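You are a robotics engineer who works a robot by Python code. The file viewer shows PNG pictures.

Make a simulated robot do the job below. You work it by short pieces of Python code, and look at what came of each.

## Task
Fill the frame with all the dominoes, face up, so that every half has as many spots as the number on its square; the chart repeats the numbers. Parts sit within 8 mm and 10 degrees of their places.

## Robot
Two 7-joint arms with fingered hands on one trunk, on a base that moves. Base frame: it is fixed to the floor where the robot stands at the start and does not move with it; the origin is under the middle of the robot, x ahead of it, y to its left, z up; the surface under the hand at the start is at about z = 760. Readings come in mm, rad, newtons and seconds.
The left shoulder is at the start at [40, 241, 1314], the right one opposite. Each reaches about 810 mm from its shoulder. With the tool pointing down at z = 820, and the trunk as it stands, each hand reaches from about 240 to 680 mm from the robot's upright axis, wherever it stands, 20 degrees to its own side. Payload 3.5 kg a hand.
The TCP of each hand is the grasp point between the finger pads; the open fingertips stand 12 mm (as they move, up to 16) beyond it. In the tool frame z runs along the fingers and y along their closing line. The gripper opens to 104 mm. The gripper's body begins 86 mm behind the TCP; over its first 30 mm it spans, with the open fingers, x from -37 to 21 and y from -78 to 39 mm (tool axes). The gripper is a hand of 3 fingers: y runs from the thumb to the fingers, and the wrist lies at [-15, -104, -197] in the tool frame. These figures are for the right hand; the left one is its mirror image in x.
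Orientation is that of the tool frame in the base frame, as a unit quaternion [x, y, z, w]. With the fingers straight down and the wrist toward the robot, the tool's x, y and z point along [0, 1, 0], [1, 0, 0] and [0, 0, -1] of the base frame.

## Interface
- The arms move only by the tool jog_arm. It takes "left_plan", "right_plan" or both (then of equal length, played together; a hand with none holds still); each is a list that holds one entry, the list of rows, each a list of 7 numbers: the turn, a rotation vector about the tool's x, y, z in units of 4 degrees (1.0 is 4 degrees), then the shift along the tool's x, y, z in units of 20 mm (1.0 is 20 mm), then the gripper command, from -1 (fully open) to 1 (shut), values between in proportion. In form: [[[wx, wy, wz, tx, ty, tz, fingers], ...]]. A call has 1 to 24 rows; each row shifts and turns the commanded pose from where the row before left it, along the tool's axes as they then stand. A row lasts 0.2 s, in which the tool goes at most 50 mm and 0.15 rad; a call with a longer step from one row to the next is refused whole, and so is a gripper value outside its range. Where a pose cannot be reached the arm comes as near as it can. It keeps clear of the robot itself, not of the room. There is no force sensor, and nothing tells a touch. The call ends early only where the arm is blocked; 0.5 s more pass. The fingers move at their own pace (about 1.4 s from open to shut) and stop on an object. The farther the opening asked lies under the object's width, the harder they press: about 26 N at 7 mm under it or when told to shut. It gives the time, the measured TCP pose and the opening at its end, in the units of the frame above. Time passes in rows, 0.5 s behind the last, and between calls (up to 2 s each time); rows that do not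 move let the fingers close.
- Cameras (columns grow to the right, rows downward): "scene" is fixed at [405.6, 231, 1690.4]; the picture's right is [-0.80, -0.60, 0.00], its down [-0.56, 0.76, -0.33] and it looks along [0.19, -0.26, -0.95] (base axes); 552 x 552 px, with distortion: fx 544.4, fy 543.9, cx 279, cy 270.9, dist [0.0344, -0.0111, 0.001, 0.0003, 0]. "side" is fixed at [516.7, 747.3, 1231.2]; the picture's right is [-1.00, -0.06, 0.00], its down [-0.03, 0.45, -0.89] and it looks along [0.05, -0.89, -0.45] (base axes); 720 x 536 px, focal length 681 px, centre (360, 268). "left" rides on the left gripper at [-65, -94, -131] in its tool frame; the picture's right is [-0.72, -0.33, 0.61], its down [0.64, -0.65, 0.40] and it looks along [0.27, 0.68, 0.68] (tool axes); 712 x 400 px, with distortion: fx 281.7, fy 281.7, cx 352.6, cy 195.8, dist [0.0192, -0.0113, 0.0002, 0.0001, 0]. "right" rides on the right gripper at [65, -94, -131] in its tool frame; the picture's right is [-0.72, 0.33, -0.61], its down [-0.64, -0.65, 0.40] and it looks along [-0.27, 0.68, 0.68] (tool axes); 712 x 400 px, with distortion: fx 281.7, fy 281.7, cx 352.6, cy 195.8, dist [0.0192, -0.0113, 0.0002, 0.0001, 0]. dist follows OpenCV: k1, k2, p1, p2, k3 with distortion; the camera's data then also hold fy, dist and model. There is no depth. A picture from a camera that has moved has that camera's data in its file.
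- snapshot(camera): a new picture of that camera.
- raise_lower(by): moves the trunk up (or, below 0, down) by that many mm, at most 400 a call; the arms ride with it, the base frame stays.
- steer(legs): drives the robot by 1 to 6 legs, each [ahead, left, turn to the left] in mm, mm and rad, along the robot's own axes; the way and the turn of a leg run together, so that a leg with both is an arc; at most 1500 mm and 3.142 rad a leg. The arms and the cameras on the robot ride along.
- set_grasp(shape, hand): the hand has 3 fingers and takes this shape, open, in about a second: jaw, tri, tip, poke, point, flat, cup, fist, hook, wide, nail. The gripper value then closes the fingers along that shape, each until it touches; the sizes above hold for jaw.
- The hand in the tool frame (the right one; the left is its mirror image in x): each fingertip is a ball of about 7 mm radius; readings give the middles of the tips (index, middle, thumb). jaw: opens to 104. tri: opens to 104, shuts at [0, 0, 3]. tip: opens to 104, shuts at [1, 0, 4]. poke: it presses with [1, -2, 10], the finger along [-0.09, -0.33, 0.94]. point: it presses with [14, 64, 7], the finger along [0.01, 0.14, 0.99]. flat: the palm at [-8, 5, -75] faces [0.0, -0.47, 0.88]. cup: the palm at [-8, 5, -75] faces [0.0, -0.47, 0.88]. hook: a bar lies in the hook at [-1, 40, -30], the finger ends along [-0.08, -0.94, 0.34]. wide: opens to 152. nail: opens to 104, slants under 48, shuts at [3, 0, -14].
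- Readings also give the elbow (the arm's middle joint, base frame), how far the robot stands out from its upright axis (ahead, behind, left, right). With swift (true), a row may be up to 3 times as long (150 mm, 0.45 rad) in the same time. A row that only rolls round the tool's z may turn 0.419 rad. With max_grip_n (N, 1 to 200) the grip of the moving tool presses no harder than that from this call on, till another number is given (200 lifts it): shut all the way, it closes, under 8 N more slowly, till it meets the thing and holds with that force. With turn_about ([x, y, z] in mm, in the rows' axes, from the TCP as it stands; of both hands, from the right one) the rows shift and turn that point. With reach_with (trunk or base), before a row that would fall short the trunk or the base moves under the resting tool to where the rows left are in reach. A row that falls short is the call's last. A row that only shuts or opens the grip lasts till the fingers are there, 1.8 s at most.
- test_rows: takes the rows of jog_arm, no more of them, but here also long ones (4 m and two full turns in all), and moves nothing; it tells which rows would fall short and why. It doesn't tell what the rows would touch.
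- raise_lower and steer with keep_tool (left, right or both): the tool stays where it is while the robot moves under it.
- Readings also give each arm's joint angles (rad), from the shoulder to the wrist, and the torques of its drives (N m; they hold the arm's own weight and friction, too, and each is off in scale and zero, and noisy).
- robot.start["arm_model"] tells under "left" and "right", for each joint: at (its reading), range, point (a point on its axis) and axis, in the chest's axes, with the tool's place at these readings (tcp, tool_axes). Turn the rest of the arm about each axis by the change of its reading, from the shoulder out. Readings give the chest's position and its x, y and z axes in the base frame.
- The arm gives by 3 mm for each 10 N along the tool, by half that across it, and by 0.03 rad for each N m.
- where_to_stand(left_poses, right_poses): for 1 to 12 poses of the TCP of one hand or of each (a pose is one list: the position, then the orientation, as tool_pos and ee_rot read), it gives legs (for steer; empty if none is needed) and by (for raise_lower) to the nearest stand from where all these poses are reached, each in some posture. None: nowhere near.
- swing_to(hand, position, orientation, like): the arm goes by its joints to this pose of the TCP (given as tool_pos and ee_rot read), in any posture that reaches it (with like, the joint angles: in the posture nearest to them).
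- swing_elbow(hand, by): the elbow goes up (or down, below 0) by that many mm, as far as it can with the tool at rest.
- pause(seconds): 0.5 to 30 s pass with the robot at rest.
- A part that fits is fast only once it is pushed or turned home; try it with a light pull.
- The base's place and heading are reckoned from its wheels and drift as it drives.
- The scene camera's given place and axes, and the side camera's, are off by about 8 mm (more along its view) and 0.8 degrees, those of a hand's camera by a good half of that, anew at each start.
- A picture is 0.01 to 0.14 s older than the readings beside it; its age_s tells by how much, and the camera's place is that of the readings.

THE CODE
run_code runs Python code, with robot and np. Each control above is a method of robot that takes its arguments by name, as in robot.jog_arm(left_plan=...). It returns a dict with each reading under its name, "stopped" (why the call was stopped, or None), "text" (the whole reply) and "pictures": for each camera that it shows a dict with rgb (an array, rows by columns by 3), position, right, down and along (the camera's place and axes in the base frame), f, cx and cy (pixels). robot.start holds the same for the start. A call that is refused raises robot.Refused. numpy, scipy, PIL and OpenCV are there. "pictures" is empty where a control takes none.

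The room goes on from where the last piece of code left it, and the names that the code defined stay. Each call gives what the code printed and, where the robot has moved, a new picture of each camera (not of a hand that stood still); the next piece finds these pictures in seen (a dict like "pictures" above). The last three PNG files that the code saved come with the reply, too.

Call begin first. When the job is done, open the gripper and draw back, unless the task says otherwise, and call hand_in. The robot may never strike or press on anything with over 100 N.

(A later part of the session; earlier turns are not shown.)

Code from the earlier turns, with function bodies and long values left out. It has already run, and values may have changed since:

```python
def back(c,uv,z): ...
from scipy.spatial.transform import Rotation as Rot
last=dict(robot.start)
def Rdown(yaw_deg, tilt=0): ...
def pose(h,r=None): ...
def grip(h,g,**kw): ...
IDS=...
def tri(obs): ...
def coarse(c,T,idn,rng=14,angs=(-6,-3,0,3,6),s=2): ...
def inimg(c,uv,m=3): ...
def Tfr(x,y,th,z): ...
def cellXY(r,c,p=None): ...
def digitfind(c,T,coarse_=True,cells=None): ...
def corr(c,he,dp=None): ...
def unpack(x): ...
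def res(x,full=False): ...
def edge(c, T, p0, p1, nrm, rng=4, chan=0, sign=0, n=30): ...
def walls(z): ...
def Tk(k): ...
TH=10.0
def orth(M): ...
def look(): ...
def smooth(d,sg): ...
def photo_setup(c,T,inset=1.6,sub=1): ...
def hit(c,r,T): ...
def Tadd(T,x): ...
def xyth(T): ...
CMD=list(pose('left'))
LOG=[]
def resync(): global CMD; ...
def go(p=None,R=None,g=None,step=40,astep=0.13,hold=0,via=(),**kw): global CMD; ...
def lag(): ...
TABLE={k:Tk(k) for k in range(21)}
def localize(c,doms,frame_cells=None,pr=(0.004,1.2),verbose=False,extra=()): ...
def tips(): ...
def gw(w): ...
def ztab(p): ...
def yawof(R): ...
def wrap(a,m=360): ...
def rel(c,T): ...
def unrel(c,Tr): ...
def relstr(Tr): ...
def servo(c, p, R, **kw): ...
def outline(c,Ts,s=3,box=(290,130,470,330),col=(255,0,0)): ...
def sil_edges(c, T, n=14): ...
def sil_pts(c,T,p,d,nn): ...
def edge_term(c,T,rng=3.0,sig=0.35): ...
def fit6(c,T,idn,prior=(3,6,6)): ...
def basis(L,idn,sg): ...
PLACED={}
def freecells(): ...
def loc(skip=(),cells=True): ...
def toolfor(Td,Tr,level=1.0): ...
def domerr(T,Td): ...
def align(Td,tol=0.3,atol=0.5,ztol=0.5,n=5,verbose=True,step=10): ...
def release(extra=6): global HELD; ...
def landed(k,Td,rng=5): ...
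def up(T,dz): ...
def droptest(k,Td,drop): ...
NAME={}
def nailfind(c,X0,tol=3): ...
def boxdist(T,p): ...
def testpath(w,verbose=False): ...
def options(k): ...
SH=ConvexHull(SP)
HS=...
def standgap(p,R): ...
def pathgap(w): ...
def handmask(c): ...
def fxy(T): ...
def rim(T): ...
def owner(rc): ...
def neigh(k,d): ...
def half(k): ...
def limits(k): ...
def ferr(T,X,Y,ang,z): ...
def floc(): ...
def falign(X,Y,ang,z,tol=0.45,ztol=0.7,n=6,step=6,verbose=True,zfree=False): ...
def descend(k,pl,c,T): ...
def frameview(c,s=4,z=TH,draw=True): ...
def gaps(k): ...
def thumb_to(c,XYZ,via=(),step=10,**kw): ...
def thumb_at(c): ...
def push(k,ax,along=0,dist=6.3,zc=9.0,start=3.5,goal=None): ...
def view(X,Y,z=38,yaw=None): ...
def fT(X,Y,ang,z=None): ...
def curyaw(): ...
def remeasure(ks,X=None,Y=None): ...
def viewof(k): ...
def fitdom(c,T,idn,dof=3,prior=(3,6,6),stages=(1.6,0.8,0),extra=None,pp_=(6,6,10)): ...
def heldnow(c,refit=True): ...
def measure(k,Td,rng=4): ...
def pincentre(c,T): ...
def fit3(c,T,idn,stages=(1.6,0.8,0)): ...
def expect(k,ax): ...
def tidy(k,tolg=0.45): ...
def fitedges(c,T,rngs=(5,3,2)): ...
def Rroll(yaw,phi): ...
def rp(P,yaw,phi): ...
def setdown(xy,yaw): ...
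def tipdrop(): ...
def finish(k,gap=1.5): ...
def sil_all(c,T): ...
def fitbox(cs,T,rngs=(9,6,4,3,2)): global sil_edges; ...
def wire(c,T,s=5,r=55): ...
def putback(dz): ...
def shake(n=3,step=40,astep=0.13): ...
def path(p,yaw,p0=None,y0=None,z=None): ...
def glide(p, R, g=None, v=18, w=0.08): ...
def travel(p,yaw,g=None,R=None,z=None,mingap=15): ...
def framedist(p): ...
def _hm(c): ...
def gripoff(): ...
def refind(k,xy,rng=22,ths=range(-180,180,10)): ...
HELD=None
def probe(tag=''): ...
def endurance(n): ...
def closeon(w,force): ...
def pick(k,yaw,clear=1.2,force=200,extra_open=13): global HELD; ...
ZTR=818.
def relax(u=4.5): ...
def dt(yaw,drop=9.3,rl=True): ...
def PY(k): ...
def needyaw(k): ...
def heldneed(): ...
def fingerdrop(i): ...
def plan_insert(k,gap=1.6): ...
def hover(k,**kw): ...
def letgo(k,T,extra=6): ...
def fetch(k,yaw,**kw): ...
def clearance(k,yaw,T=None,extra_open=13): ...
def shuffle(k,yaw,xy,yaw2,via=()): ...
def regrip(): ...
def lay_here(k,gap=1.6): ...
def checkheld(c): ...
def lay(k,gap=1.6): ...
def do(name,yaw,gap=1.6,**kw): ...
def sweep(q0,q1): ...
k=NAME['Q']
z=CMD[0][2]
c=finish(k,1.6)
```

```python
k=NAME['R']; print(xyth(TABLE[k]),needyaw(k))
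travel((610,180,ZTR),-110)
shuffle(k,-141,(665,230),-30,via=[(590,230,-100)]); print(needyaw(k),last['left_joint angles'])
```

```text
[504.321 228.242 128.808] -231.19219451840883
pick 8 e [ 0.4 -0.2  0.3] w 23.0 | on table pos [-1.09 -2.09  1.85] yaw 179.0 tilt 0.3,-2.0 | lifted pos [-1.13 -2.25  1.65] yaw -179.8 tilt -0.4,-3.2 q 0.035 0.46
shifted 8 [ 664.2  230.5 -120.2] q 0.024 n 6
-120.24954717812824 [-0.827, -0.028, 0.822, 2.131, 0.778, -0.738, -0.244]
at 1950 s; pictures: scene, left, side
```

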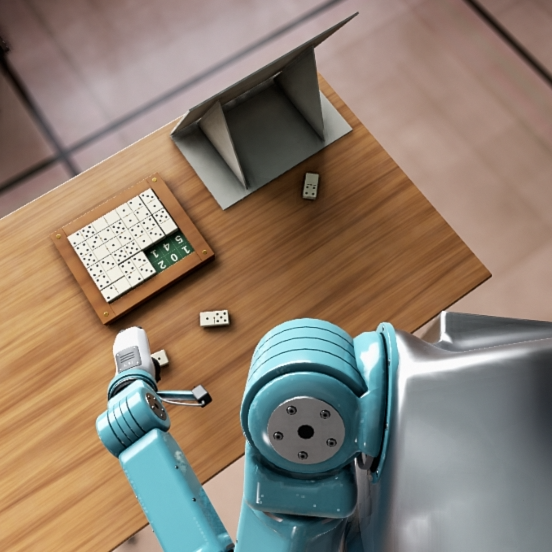

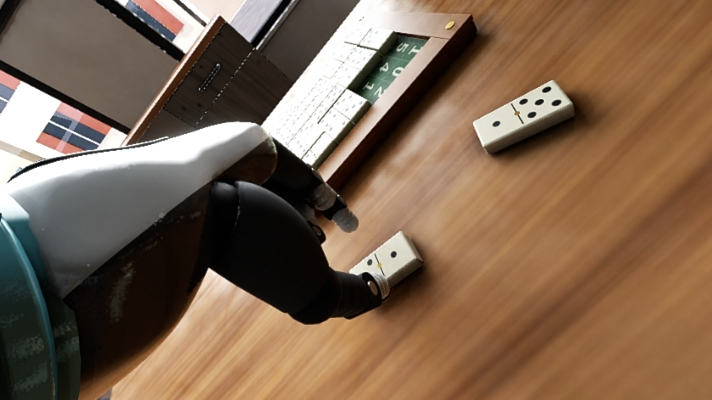

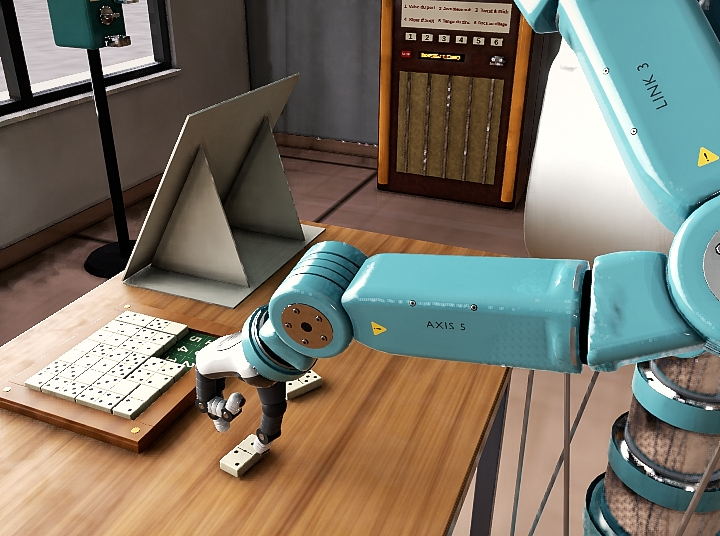

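```python
c=fetch(k,needyaw(k)); print(heldneed())
glide((660,200,CMD[0][2]),Rdown(PY(k),1),v=12,w=0.06); c=loc(); print(checkheld(c), relstr(HELD['Tr']), last['left_gripper_width'], last['left_joint angles'], last['left_fingertips'])
```

```text
pick 8 e [ 0.1 -0.3  0.1] w 43.2 | on table pos [-0.66 -1.61  1.04] yaw -90.2 tilt 0.2,-1.2 | lifted pos [-0.77 -2.1   1.2 ] yaw -90.2 tilt 0.0,-1.3 q 0.025 0.15
0.23582316303898665
(array([-0.061, -0.088,  0.   ,  0.   ,  0.   , -0.136]), array([ 0.153,  0.056, -0.294,  0.094, -0.128, -0.144])) pos [-0.85 -2.16  1.19] yaw -90.4 tilt 0.0,-1.3 43.2 [-0.73, -0.11, 0.759, 2.243, 0.414, -0.873, 0.082] [[-0.7, 28.3, 5.3], [8.3, -5.0, -49.3], [0.7, -31.3, 2.3]]
at 1970 s; pictures: scene, left, side
```

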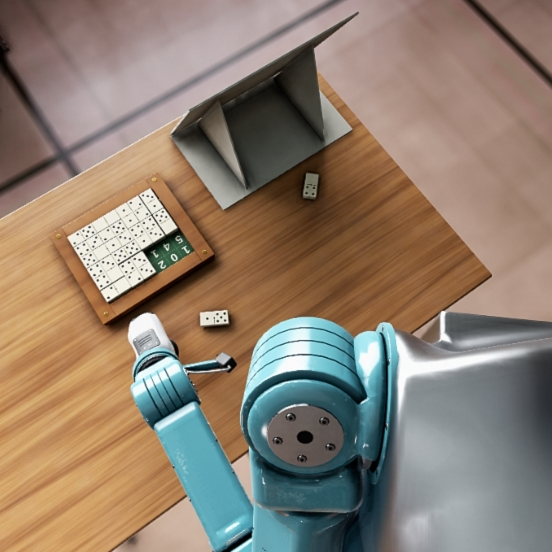

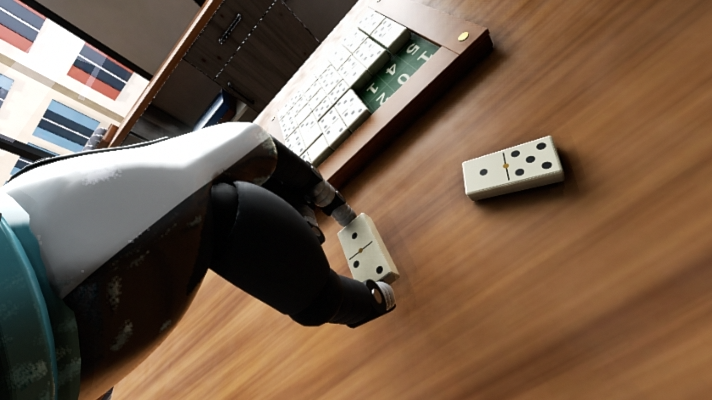

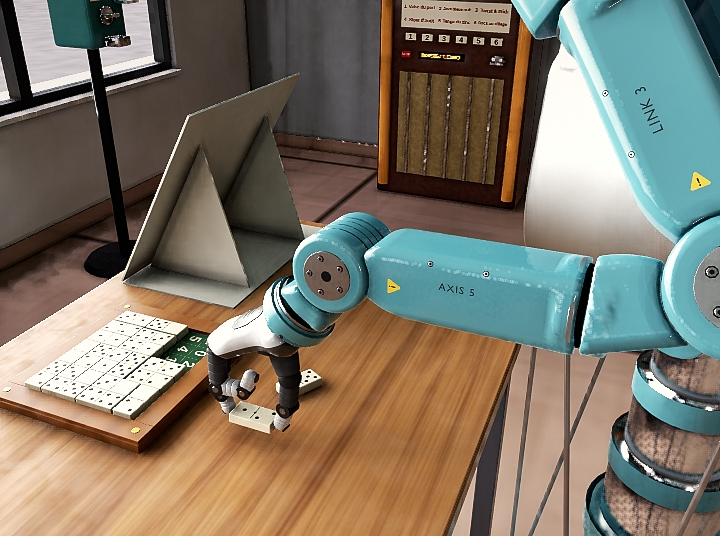

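```python
c=finish(k,2.2)
```

```text
R {'X0': 21.5, 'Y0': -45.66, 'gx': 2.4, 'gy': 1.7, 'sx': 99.0, 'sy': 4.24, 'ztop': 20.75, 'ang': 90.0}
   in hand [-0. -0. -0.] [-0.1 -0.1  0.   0.2  0.1  0. ] frame offset [0.1 0.3 0.6]
    [-0.24  0.74  6.27  0.06  0.28  0.36] 31 0.07
    [ 0.33 -0.47 -0.05  0.12  0.02 -0.02] 35 0.08
   down [ 0.23 -0.72  0.65  0.07 -0.   -0.01] shift in hand [ 0. -0. -0.]
  landed R {'left': 4.24, 'far': 1.64, 'ang': 0.59, 'X': 25.7, 'Y': -47.3} q 0.024 cov 0.96 6dof dz,tilt [-0.9 -0.5 -0.3] n 54 0.08
  push R X start err [-0.2 -1.2  0.1] end err [ 0.4  1.7 -0. ]
   {'R': (-0.32, 1.02, 0.26, 21.2, -46.7), 'J': (0.03, -0.18, 0.33, 21.3, 2.4)} n 49 0.09 [-1.3  0.7 -0.6]
at 1987 s; pictures: scene, left, side, a.png
```

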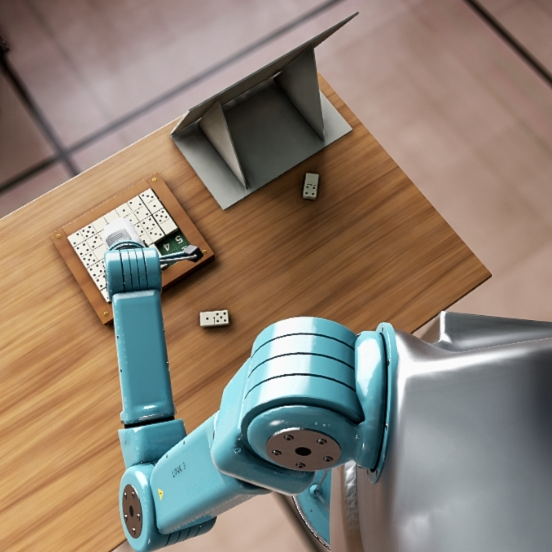

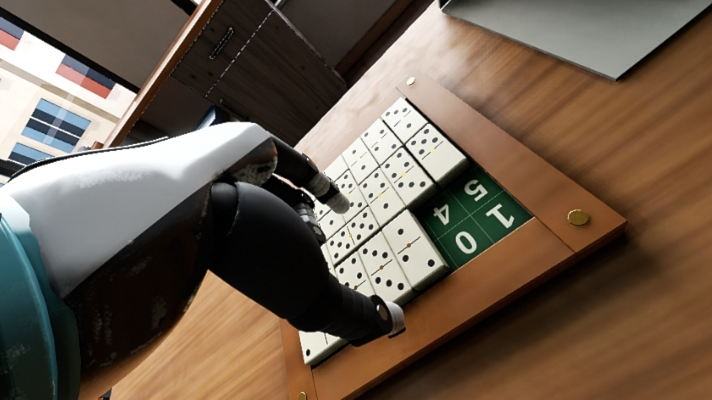

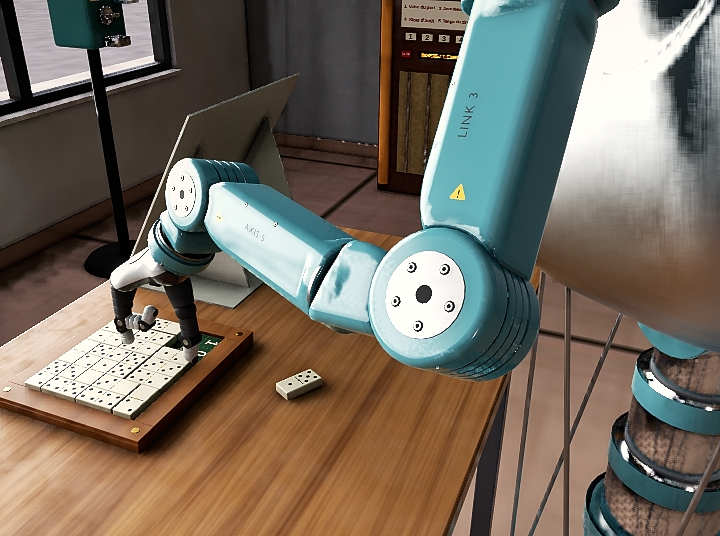

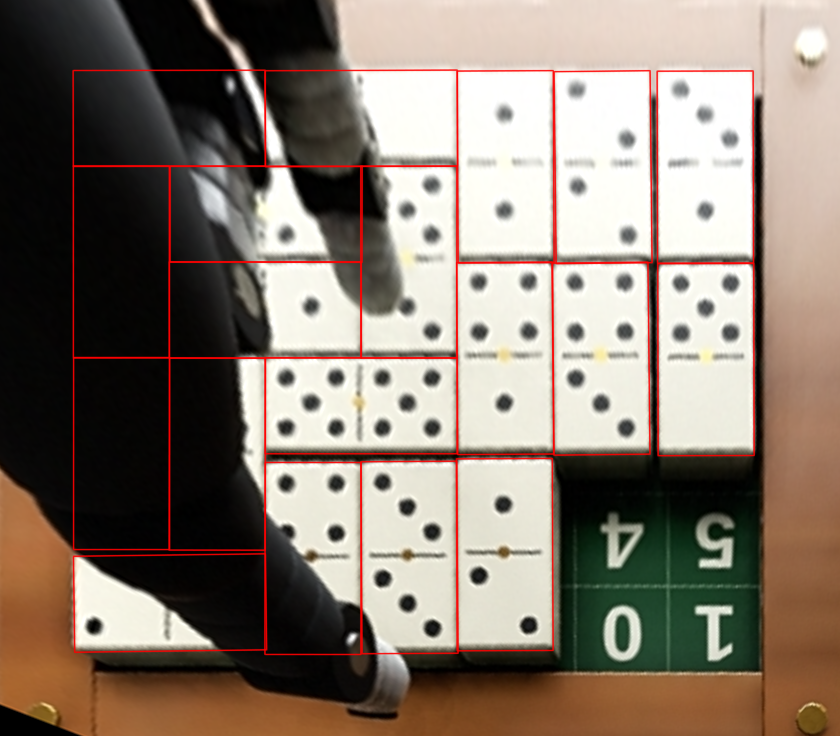

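```python
import cv2
cs,cd=seen['scene'],seen['side']
from PIL import Image
a=cv2.resize(cs['rgb'][0:230,150:380],None,fx=4,fy=4,interpolation=cv2.INTER_CUBIC); Image.fromarray(a).save('a.png')
b=cv2.resize(cd['rgb'][60:320,110:370],None,fx=3.5,fy=3.5,interpolation=cv2.INTER_CUBIC); Image.fromarray(b).save('b.png')
print(SH.points[SH.vertices].round(0))
```

```text
[[ 779.  -73. 1026.]
 [ 678. -358. 1024.]
 [ 918. -127.  762.]
 [ 739.  -62.  764.]
 [ 640. -342.  766.]
 [ 818. -407.  764.]]
at 1987 s; pictures: a.png, b.png
```

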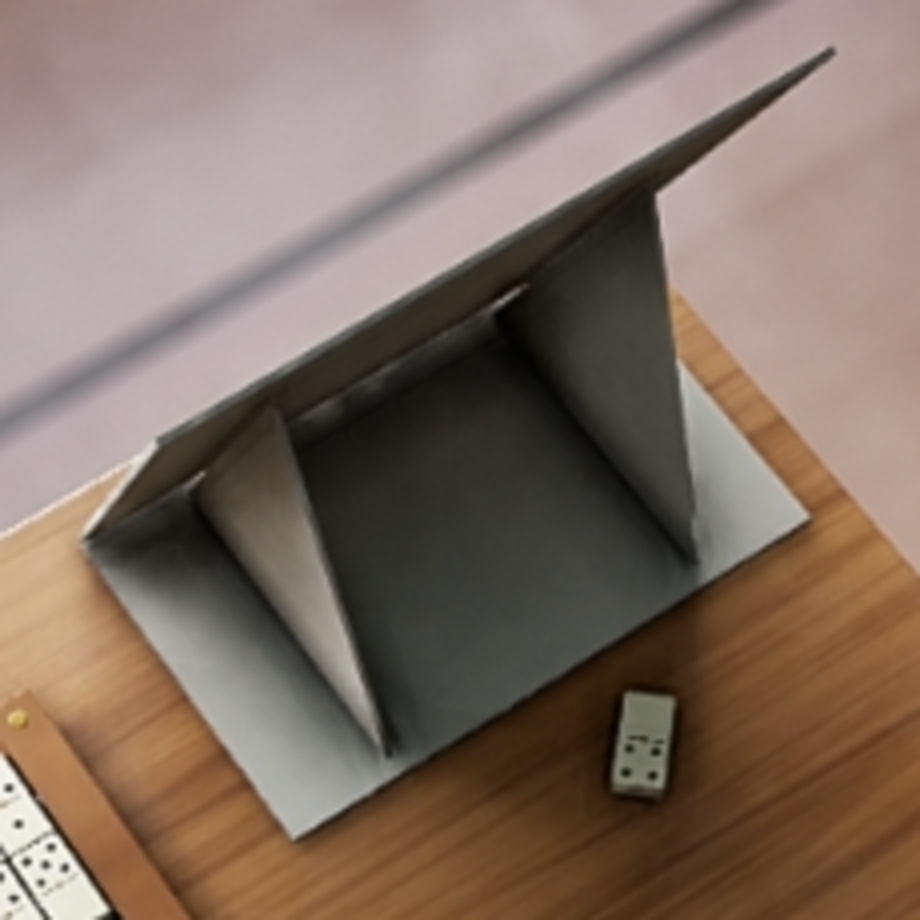

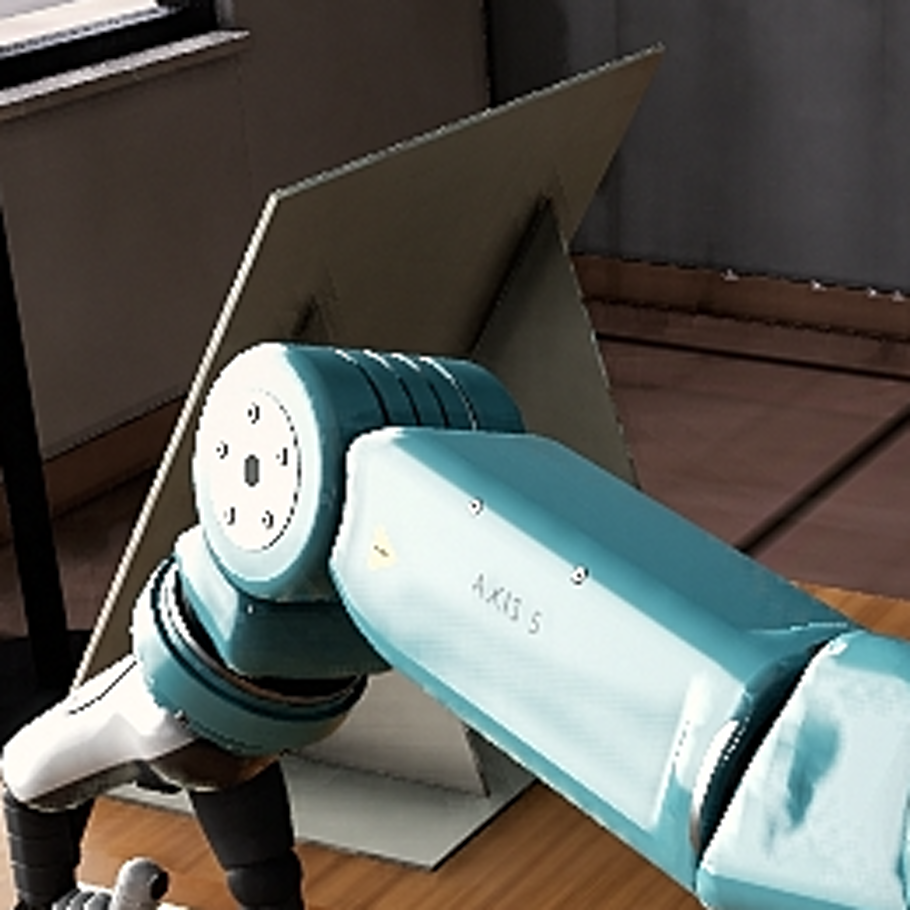

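```python
A=lambda u,v:(150+u/4,v/4); B=lambda u,v:(110+u/3.5,60+v/3.5)
gLb=back(cs,[A(388,755)],764)[0]; gRb=back(cs,[A(696,565)],764)[0]
gLt=tri([(cs,[A(277,400)]),(cd,[B(315,295)])]); gRt=tri([(cs,[A(650,185)]),(cd,[B(548,197)])])
gLk=back(cs,[A(195,492)],764)[0]; gRk=back(cs,[A(497,315)],764)[0]
pl0=back(cs,[A(296,838),A(809,517),A(88,548)],764)
print(gLb,gRb,gLt,gRt,gLk,gRk,pl0, 'S check',back(cs,[A(643,740)],771.6),TABLE[NAME['S']][0])
def tripts(a,b,c_,n=45): return np.array([a+(b-a)*i/n+(c_-a)*j/n for i in range(n+1) for j in range(n+1-i)])
V=SH.points[SH.vertices]; tL,tR,bL,fL,fR,bR=V
REAL=np.vstack([tripts(gLb,gLt,gLk),tripts(gRb,gRt,gRk),tripts(tL,tR,bL),tripts(tR,bL,bR)])
PLATE=np.vstack([tripts(pl0[0],pl0[1],pl0[2],90)])
def realgap(p,R):
    X=np.array(p)+R.apply(HS[:,:3]); return (np.linalg.norm(X[:,None]-REAL[None],axis=2).min(1)-HS[:,3]).round(0)
k=NAME['S']; T=TABLE[k]
for z in (ZTR,795,772): print(z,realgap(np.r_[T[0][:2],z],Rdown(-62.6)))
d=np.array([np.cos(np.radians(-62.6)),np.sin(np.radians(-62.6)),0]); print('tip to plate',np.linalg.norm((PLATE-(T[0]+d*39))[:,:2],axis=1).min()-7)
for t in np.linspace(0,1,6): print(realgap(np.r_[np.array([570,-40])*(1-t)+t*T[0][:2],ZTR],Rdown(-62.6)).min(),end=' ')
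```

```text
[ 742.41  -121.153  764.   ] [ 684.65  -292.979  764.   ] [ 791.927 -142.504  963.196] [ 734.16  -317.249  958.161] [ 907.677 -179.17   764.   ] [ 850.502 -352.499  764.   ] [[ 750.498  -61.189  764.   ]
 [ 655.527 -348.307  764.   ]
 [ 929.439 -123.088  764.   ]] S check [[ 647.884 -196.127  771.6  ]] [ 635.751 -194.816  771.457]
818.0 [ 68.  54.  76.  98.  98. 102. 194. 185. 127.]
795 [ 63.  49.  71. 108. 109. 105. 203. 191. 122.]
772 [ 58.  43.  65. 103. 116. 112. 208. 199. 117.]
tip to plate 32.089257892530014
149.0 132.0 121.0 117.0 86.0 54.0
at 1987 s; pictures: none, as the robot has not moved
```

```python
REAL=REAL+[-12,1,0]
standgap_hull=standgap
def standgap(p,R): return float(realgap(p,R).min())
travel((610,100,ZTR),-50); travel((570,-60,ZTR),-62.6); print(last['left_joint angles'])
travel(np.r_[T[0][:2],T[0][2]+24],-62.6,g=gw(61)); print(last['left_joint angles'])
c=loc(skip=(k,)); print(c['n']); c=loc(); print(c['n'],c['tp'],CMD[0])
```

```text
[-0.339, 0.319, -0.031, 2.285, 0.148, -1.187, 0.211]
[0.175, 0.253, -0.143, 1.756, 0.164, -1.162, 0.162]
0
4 [ 638.42  -195.318  793.978] [ 635.751 -194.816  795.457]
at 1996 s; pictures: scene, left, side
```

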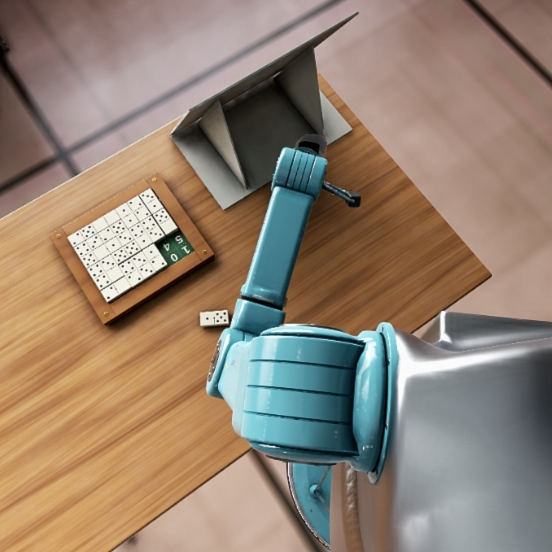

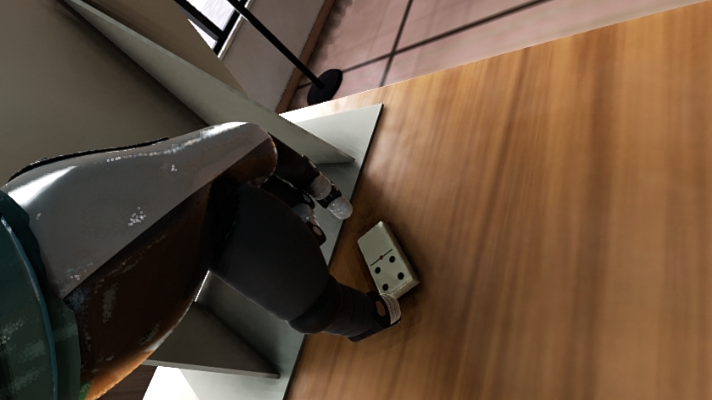

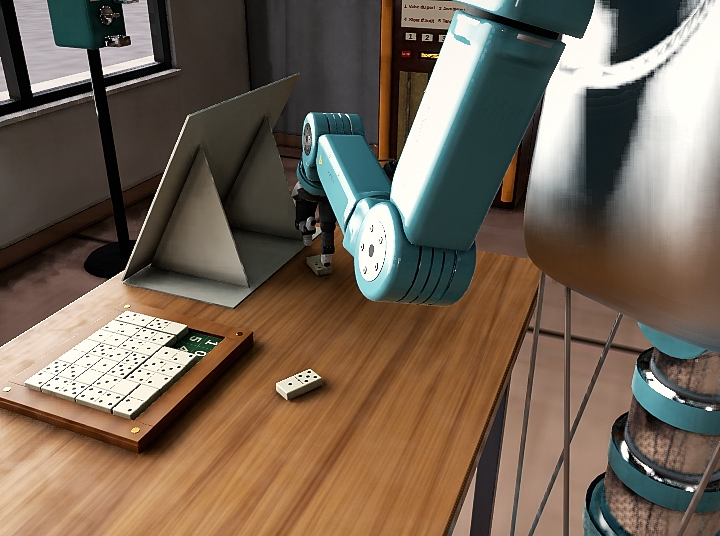

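```python
c=loc(skip=(k,)); print(c['tp'])
sc,T1=coarse(c,T,IDS[k],rng=6,angs=(-3,0,3)); T1,inf=fitdom(c,T1,IDS[k]); print(T1[0],xyth(T1),inf['q'])
T6=T1
for i in range(2): T6,inf6=fit6(c,T6,IDS[k],prior=(3,1,1))
print(T6[0],inf6['q'],inf6.get('erms'),domerr(T6,T1), ztab(T1[0][:2])+TH)
```

```text
[ 637.86  -196.629  794.231]
[ 635.324 -196.22   771.457] [ 635.324 -196.22   117.385] 0.050797711881481515
[ 634.923 -196.029  772.053] 0.05063523463525427 0.07707867199843932 [ 0.353  0.268  0.596  0.178 -0.287 -0.006] 771.4559525691011
at 1996 s; pictures: none, as the robot has not moved
```

```python
TABLE[k]=(T1[0]+[0,0,0.3],T1[1])
c=pick(k,-62.6,clear=1.0,force=200)
glide((570,-60,CMD[0][2]),Rdown(-62.6,1),v=12); c=loc(); print(checkheld(c), relstr(HELD['Tr']), last['left_gripper_width'], heldneed())
standgap=standgap_hull
```

```text
pick 17 e [ 0.3  0.1 -0.7] w 41.7 | on table pos [ 0.33 -1.6   1.95] yaw 90.3 tilt 0.1,-1.0 | lifted pos [ 0.13 -2.07  1.8 ] yaw 90.3 tilt -0.6,-1.2 q 0.051 0.33
(array([ 0.024,  0.042, -0.   , -0.   , -0.   , -0.145]), array([-0.02 ,  0.019, -0.088, -0.07 , -0.277, -0.121])) pos [ 0.09 -2.1   1.8 ] yaw 90.2 tilt -0.6,-1.2 41.7 179.79718830621044
at 2005 s; pictures: scene, left, side
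```

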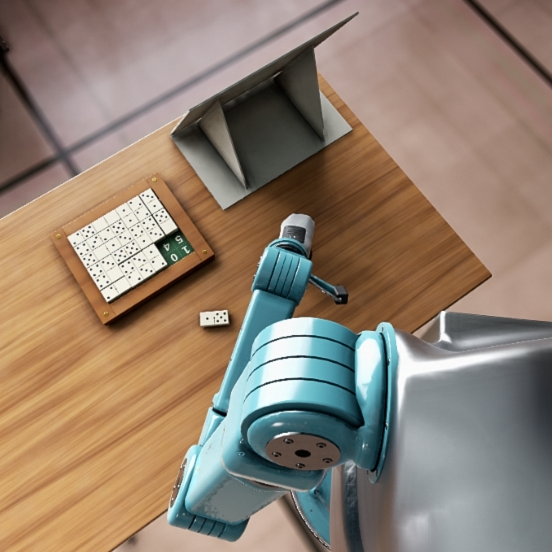

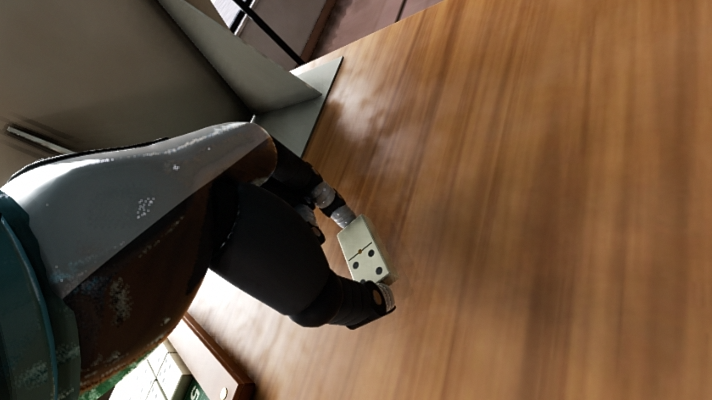

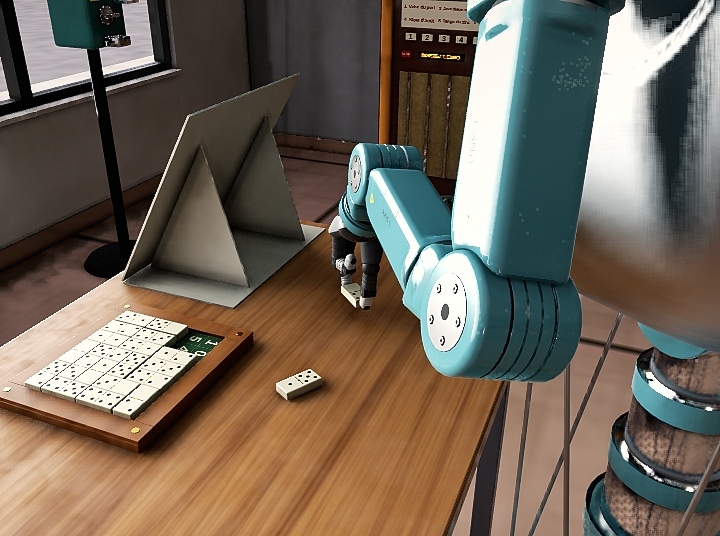

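```python
regrip(); print(last['left_joint angles'],heldneed())
glide((660,200,CMD[0][2]),Rdown(PY(k),1),v=12,w=0.06); c=loc(); print(checkheld(c), relstr(HELD['Tr']), last['left_gripper_width'], last['left_joint angles'])
```

```text
set down 17 [701.3 299.5  40. ] q 0.022 n 27
  pinch too high pos [ 1.36 -1.63  3.42] yaw -90.5 tilt 0.1,-1.1 0.04096519082513384
  pinch too high pos [ 3.1   1.25 -0.17] yaw -89.7 tilt -0.4,-1.0 0.16652020731828207
  pinch too high pos [-1.89  0.03 -0.61] yaw -89.9 tilt -1.6,-0.0 0.1614963138961768
Traceback (most recent call last):
  File "code115", line 1, in <module>
    regrip(); print(last['left_joint angles'],heldneed())
    ~~~~~~^^
  File "code85", line 8, in regrip
    setdown(STAGE,-140); return fetch(k,needyaw(k))
                                ~~~~~^^^^^^^^^^^^^^
  File "code83", line 38, in fetch
    return pick(k,yaw,**kw)
  File "code74", line 27, in pick
    else: raise RuntimeError('no good pinch')
          ^^^^^^^^^^^^^^^^^^^^^^^^^^^^^^^^^^^
RuntimeError: no good pinch
at 2051 s; pictures: scene, left, side
```

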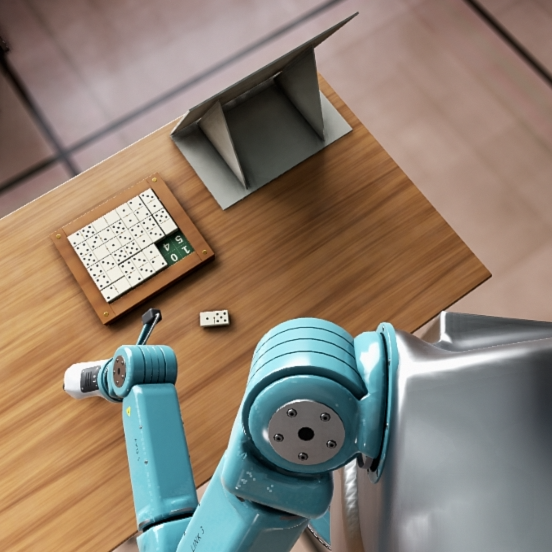

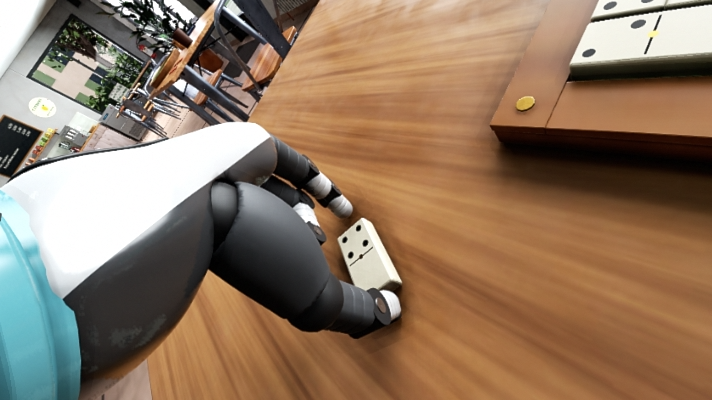

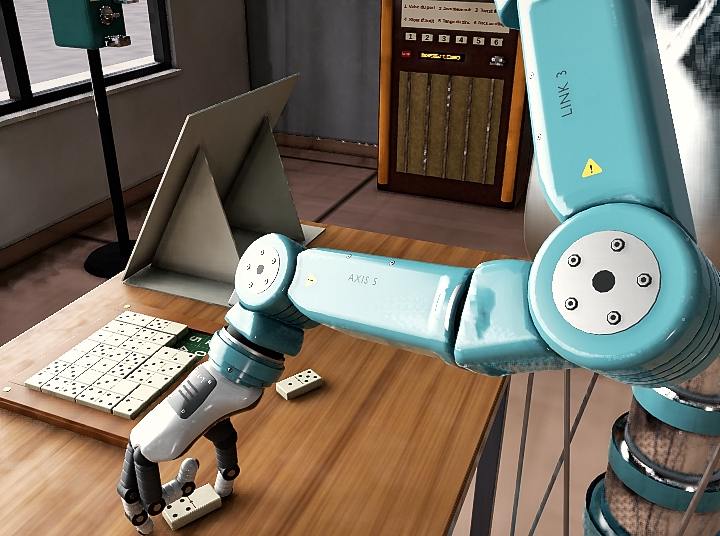

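```python
print(CMD[0],pose('left')[0],last['left_fingertips'],last['left_joint torques'])
for l in LOG[-16:]: print(l[0].round(1),l[2].round(1))
go(CMD[0]+[0,0,24],step=8,hold=1)
c0=look(); c=loc(skip=(k,)); print(c0['tp'],c['tp'],c['n'])
print(xyth(TABLE[k]),TABLE[k][0])
```

```text
[702.868 302.266 766.811] [704.  301.6 771.8] [[0.7, 36.9, 4.2], [8.7, -4.6, -46.8], [-0.6, -37.3, 3.5]] [-4.77, 1.91, 0.11, 1.95, 0.51, -0.25, -0.14]
[702.4 299.1 772.5] [701.4 299.3 773.1]
[701.5 297.1 771.4] [700.3 296.9 772.9]
[702.2 298.8 772.1] [701.3 299.7 773.1]
[702.2 298.8 772.1] [701.3 299.7 773.1]
[702.2 298.8 772.1] [701.4 299.6 773.2]
[702.2 297.7 769.7] [701.1 298.3 772.8]
[701.8 297.5 768.9] [701.2 298.7 772.1]
[702.1 297.4 768.4] [701.5 298.8 772.2]
[702.1 297.4 768.4] [701.8 296.2 772.4]
[702.1 297.4 768.4] [702.2 297.5 772.3]
[702.8 300.8 769.2] [702.4 299.1 771.2]
[701.  299.1 767.9] [702.  298.4 771.9]
[700.7 300.4 766. ] [700.7 299.1 769.9]
[700.7 300.4 766. ] [699.8 297.8 771.6]
[700.7 300.4 766. ] [702.5 299.9 771. ]
[702.9 302.3 766.8] [704.  301.6 771.8]
[704.196 303.332 792.522] [703.253 302.051 791.379] 6
[701.238 296.099  40.54 ] [701.238 296.099 771.719]
at 2052 s; pictures: scene, left, side
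```

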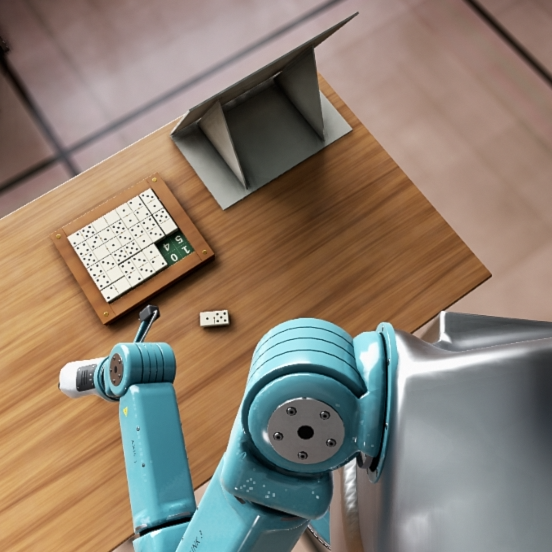

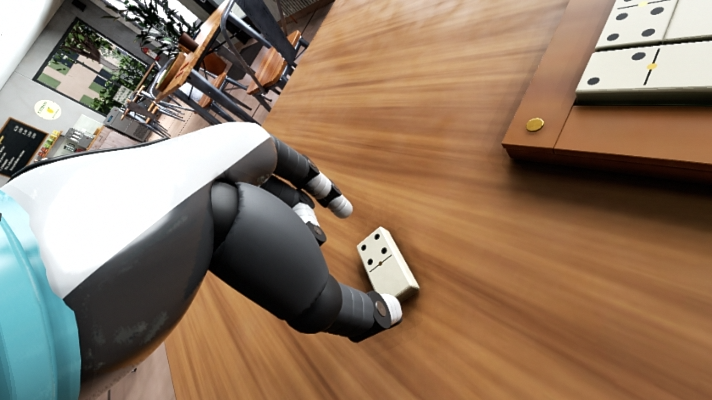

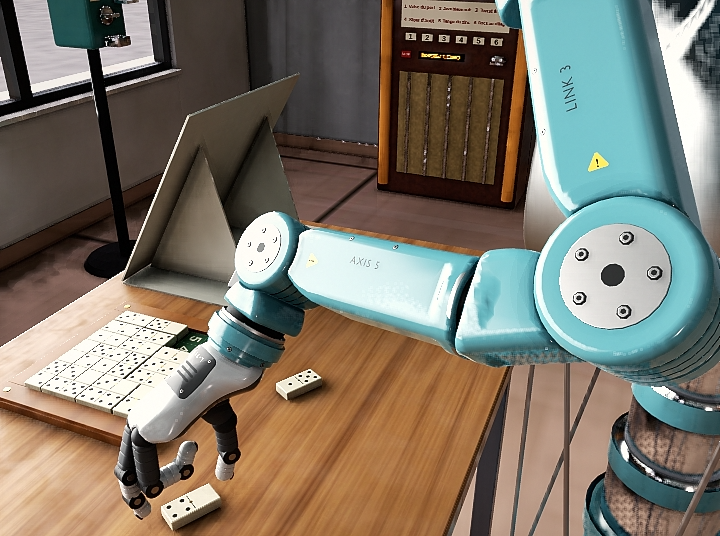

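```python
for cc in (c,loc(skip=tuple(PLACED)+tuple(TABLE),cells=False)):
    sc,T1=coarse(cc,TABLE[k],IDS[k],rng=8,angs=(-6,-3,0,3,6)); T1,inf=fitdom(cc,T1,IDS[k]); T6=T1
    for i in range(2): T6,inf6=fit6(cc,T6,IDS[k],prior=(3,1,1))
    print(cc['n'],cc['tp'].round(1),xyth(T1).round(1),round(inf['q'],3),T6[0].round(1),round(inf6['q'],3),relstr(rel(cc,T6)))
```

```text
6 [703.3 302.1 791.4] [699.4 297.4  41.1] 0.027 [699.7 298.2 770.7] 0.025 pos [-0.74 -5.81 20.55] yaw -89.2 tilt 0.0,-1.6
0 [704.2 303.3 792.5] [700.5 299.6  40.8] 0.026 [700.5 299.4 771.9] 0.025 pos [-0.76 -5.85 20.49] yaw -89.2 tilt 0.0,-1.6
at 2052 s; pictures: none, as the robot has not moved
```

```python
def raw():
    return loc(skip=tuple(PLACED)+tuple(TABLE),cells=False)
def pick2(k,yaw,xoff=0.2,zrel=1.5):
    global HELD
    def meas(T,rng=4):
        c=raw(); sc,T1=coarse(c,T,IDS[k],rng=rng,angs=(-3,0,3)); T1,inf=fitdom(c,T1,IDS[k]); T6=T1
        for i in range(2): T6,i6=fit6(c,T6,IDS[k],prior=(1.0,0.7,0.7))
        if i6['q']>0.08: print(inf,i6); raise RuntimeError('odd fit')
        return c,T1,T6
    c,T,T6=meas(TABLE[k],6); TABLE[k]=T
    yaw=yaw+wrap(xyth(T)[2]-yaw,90); R=Rdown(yaw,1); zfl=T[0][2]-0.4
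    def aim(T6): return T6[0]-R.apply([xoff,-1.5,zrel])
    servo(c,aim(T6)+[0,0,4],R,step=8,hold=1)
    for it in range(4):
        c,T,T6=meas(T); e=c['tp']-aim(T6); print('   e',e.round(2),'cmd z',CMD[0][2].round(1),'read z',last['left_tool_pos'][2],'top',T6[0][2].round(1))
        if abs(e[2])<0.5 and np.hypot(*e[:2])<0.6: break
        p=CMD[0]-e*(1 if it==0 else 0.8); p[2]=max(p[2],zfl); go(p,R*Rot.from_matrix(c['tR']).inv()*CMD[1] if it==0 else None,hold=1)
    TABLE[k]=T; closeon(48,200); TABLE.pop(k)
    c=raw(); T2,inf=fit3(c,T6,IDS[k]); T2,inf=fit6(c,T2,IDS[k],prior=(0.5,0.7,0.7)); Tr0=rel(c,T2); print('   on table',relstr(Tr0),round(inf['q'],3),last['left_gripper_width'])
    if Tr0[0][2]>2.8 or inf['q']>0.1: grip('left',gw(61)); go(CMD[0]+[0,0,20],step=8,hold=1); TABLE[k]=T; raise RuntimeError('no good pinch')
    go(CMD[0]+[0,0,24],step=8,hold=1)
    c=raw(); T3,inf=fit6(c,unrel(c,Tr0),IDS[k],prior=(0.2,1,1)); Tr=rel(c,T3)
    print('   lifted',relstr(Tr),'q',round(inf['q'],3),round(inf.get('erms',9),2),last['left_gripper_width'])
    HELD=dict(k=k,Tr=Tr,w=48,c=c)
    if inf['q']>0.1 or last['left_gripper_width']<38 or abs(domerr(Tr,Tr0)[3:]).max()>4.5: raise RuntimeError('pick looks wrong')
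    return c
TABLE[k]=T1
c=pick2(k,40.8); print(heldneed())
```

```text
e [-0.54  0.71  2.78] cmd z 775.6 read z 776.3 top 771.2
   e [ 0.02 -1.1   1.6 ] cmd z 772.8 read z 774.4 top 770.9
   e [-0.5  -0.13  0.24] cmd z 771.6 read z 773.3 top 770.9
   on table pos [-0.14 -2.06  1.74] yaw -90.2 tilt 0.6,-0.5 0.037 42.2
   lifted pos [-0.13 -1.94  2.19] yaw -89.6 tilt -0.9,-1.3 q 0.039 0.55 42.1
-0.353729664175205
at 2058 s; pictures: scene, left, side
```

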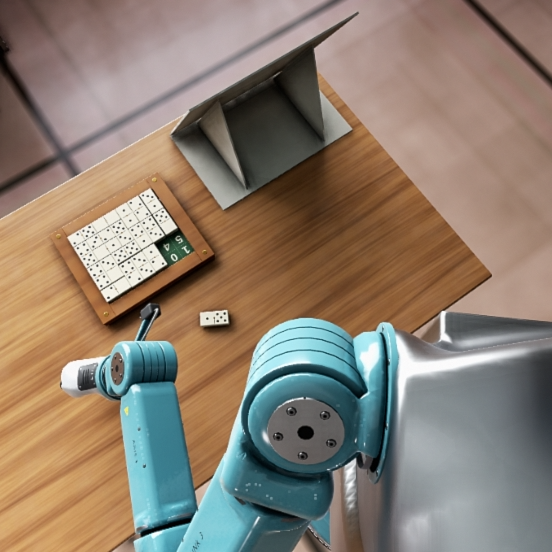

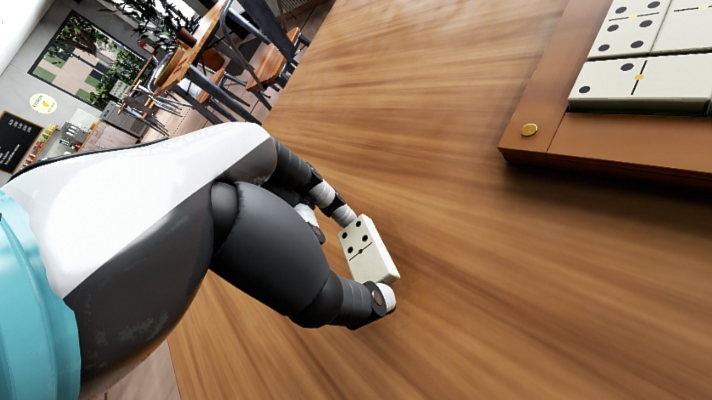

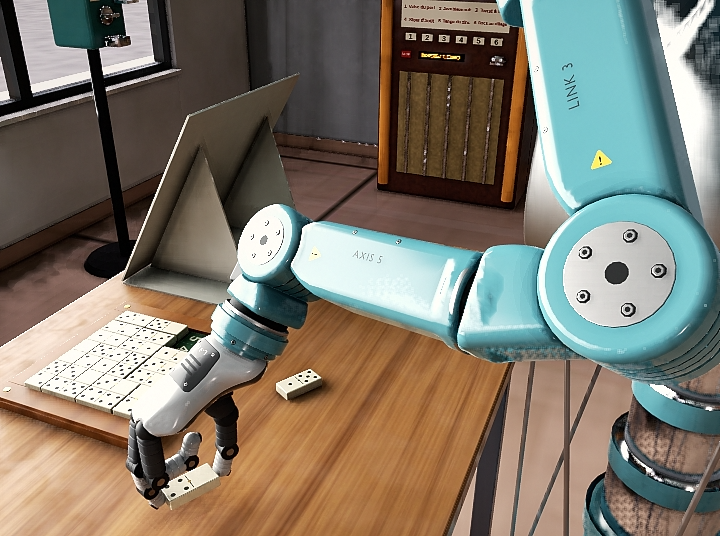

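```python
glide((660,200,CMD[0][2]),Rdown(PY(k),1),v=12,w=0.06); c=loc(); print(checkheld(c), relstr(HELD['Tr']), last['left_gripper_width'], last['left_joint angles'])
T=unrel(c,HELD['Tr'])
for i in range(2): T,inf=fit6(c,T,IDS[k],prior=(0.5,2,2))
print(relstr(rel(c,T)),inf['q'],inf.get('erms')); print(plan_insert(k,2.2))
```

```text
(array([-0.012,  0.067, -0.   ,  0.   ,  0.   , -0.4  ]), array([ 0.162,  0.162, -0.225, -0.298,  0.009, -0.437])) pos [-0.06 -1.95  2.18] yaw -90.0 tilt -0.9,-1.3 42.1 [-1.091, 0.417, 0.445, 2.246, 0.012, -0.719, 1.028]
pos [ 0.11 -1.67  2.57] yaw -90.1 tilt -0.6,-1.2 0.05348910839047231 0.145057763155958
{'X0': np.float64(45.28299633632849), 'Y0': np.float64(-45.771273252661686), 'gx': 2.4000000000000004, 'gy': np.float64(1.651490698935328), 'sx': 99, 'sy': np.float64(4.12872674733832), 'ztop': 19.175210242977673, 'ang': np.float64(90.0)}
at 2063 s; pictures: scene, left, side
```

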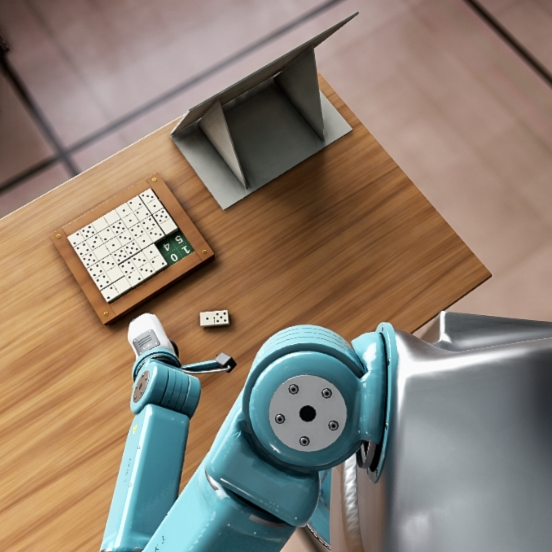

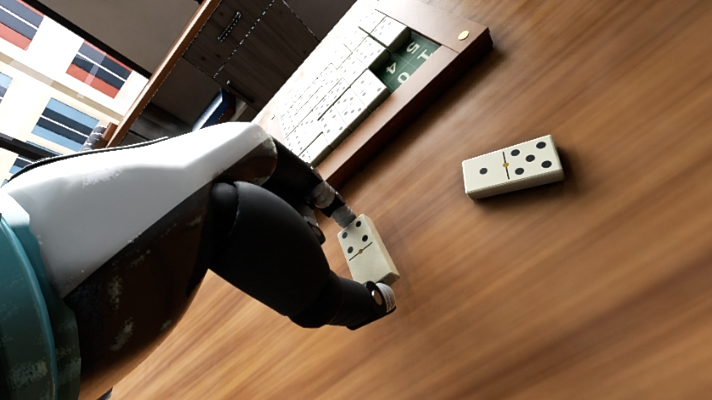

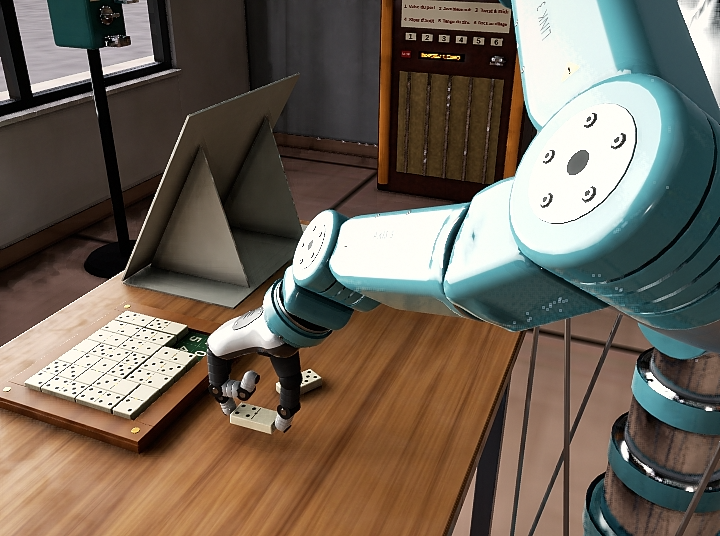

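```python
c=finish(k,2.0)
```

```text
S {'X0': 45.28, 'Y0': -45.77, 'gx': 2.2, 'gy': 1.65, 'sx': 99.0, 'sy': 4.13, 'ztop': 19.18, 'ang': 90.0}
   in hand [-0.1 -0.1 -0. ] [-0.1 -0.1  0.   0.2  0.1  0.2] frame offset [-0.6 -0.2 -0.7]
    [-1.01  0.55  6.47  0.23  0.24 -0.01] 31 0.08
    [ 0.15 -0.08  0.09 -0.26  0.19  0.02] 28 0.07
   down [ 0.37  0.51  0.74 -0.27  0.18 -0.12] shift in hand [ 0.07 -0.11 -0.  ]
  landed S {'left': 3.56, 'far': 1.74, 'ang': 0.23, 'X': 48.8, 'Y': -47.5} q 0.021 cov 0.97 6dof dz,tilt [-1.   0.1 -0.5] n 41 0.08
  push S X start err [-0.4 -0.5  0.7] end err [0.7 1.4 0.5]
   {'S': (-0.24, -0.12, -0.12, 45.0, -46.5), 'K': (0.03, 0.66, 0.27, 45.5, 1.4)} n 36 0.08 [-0.1  0.6  0. ]
at 2079 s; pictures: scene, left, side, a.png
```

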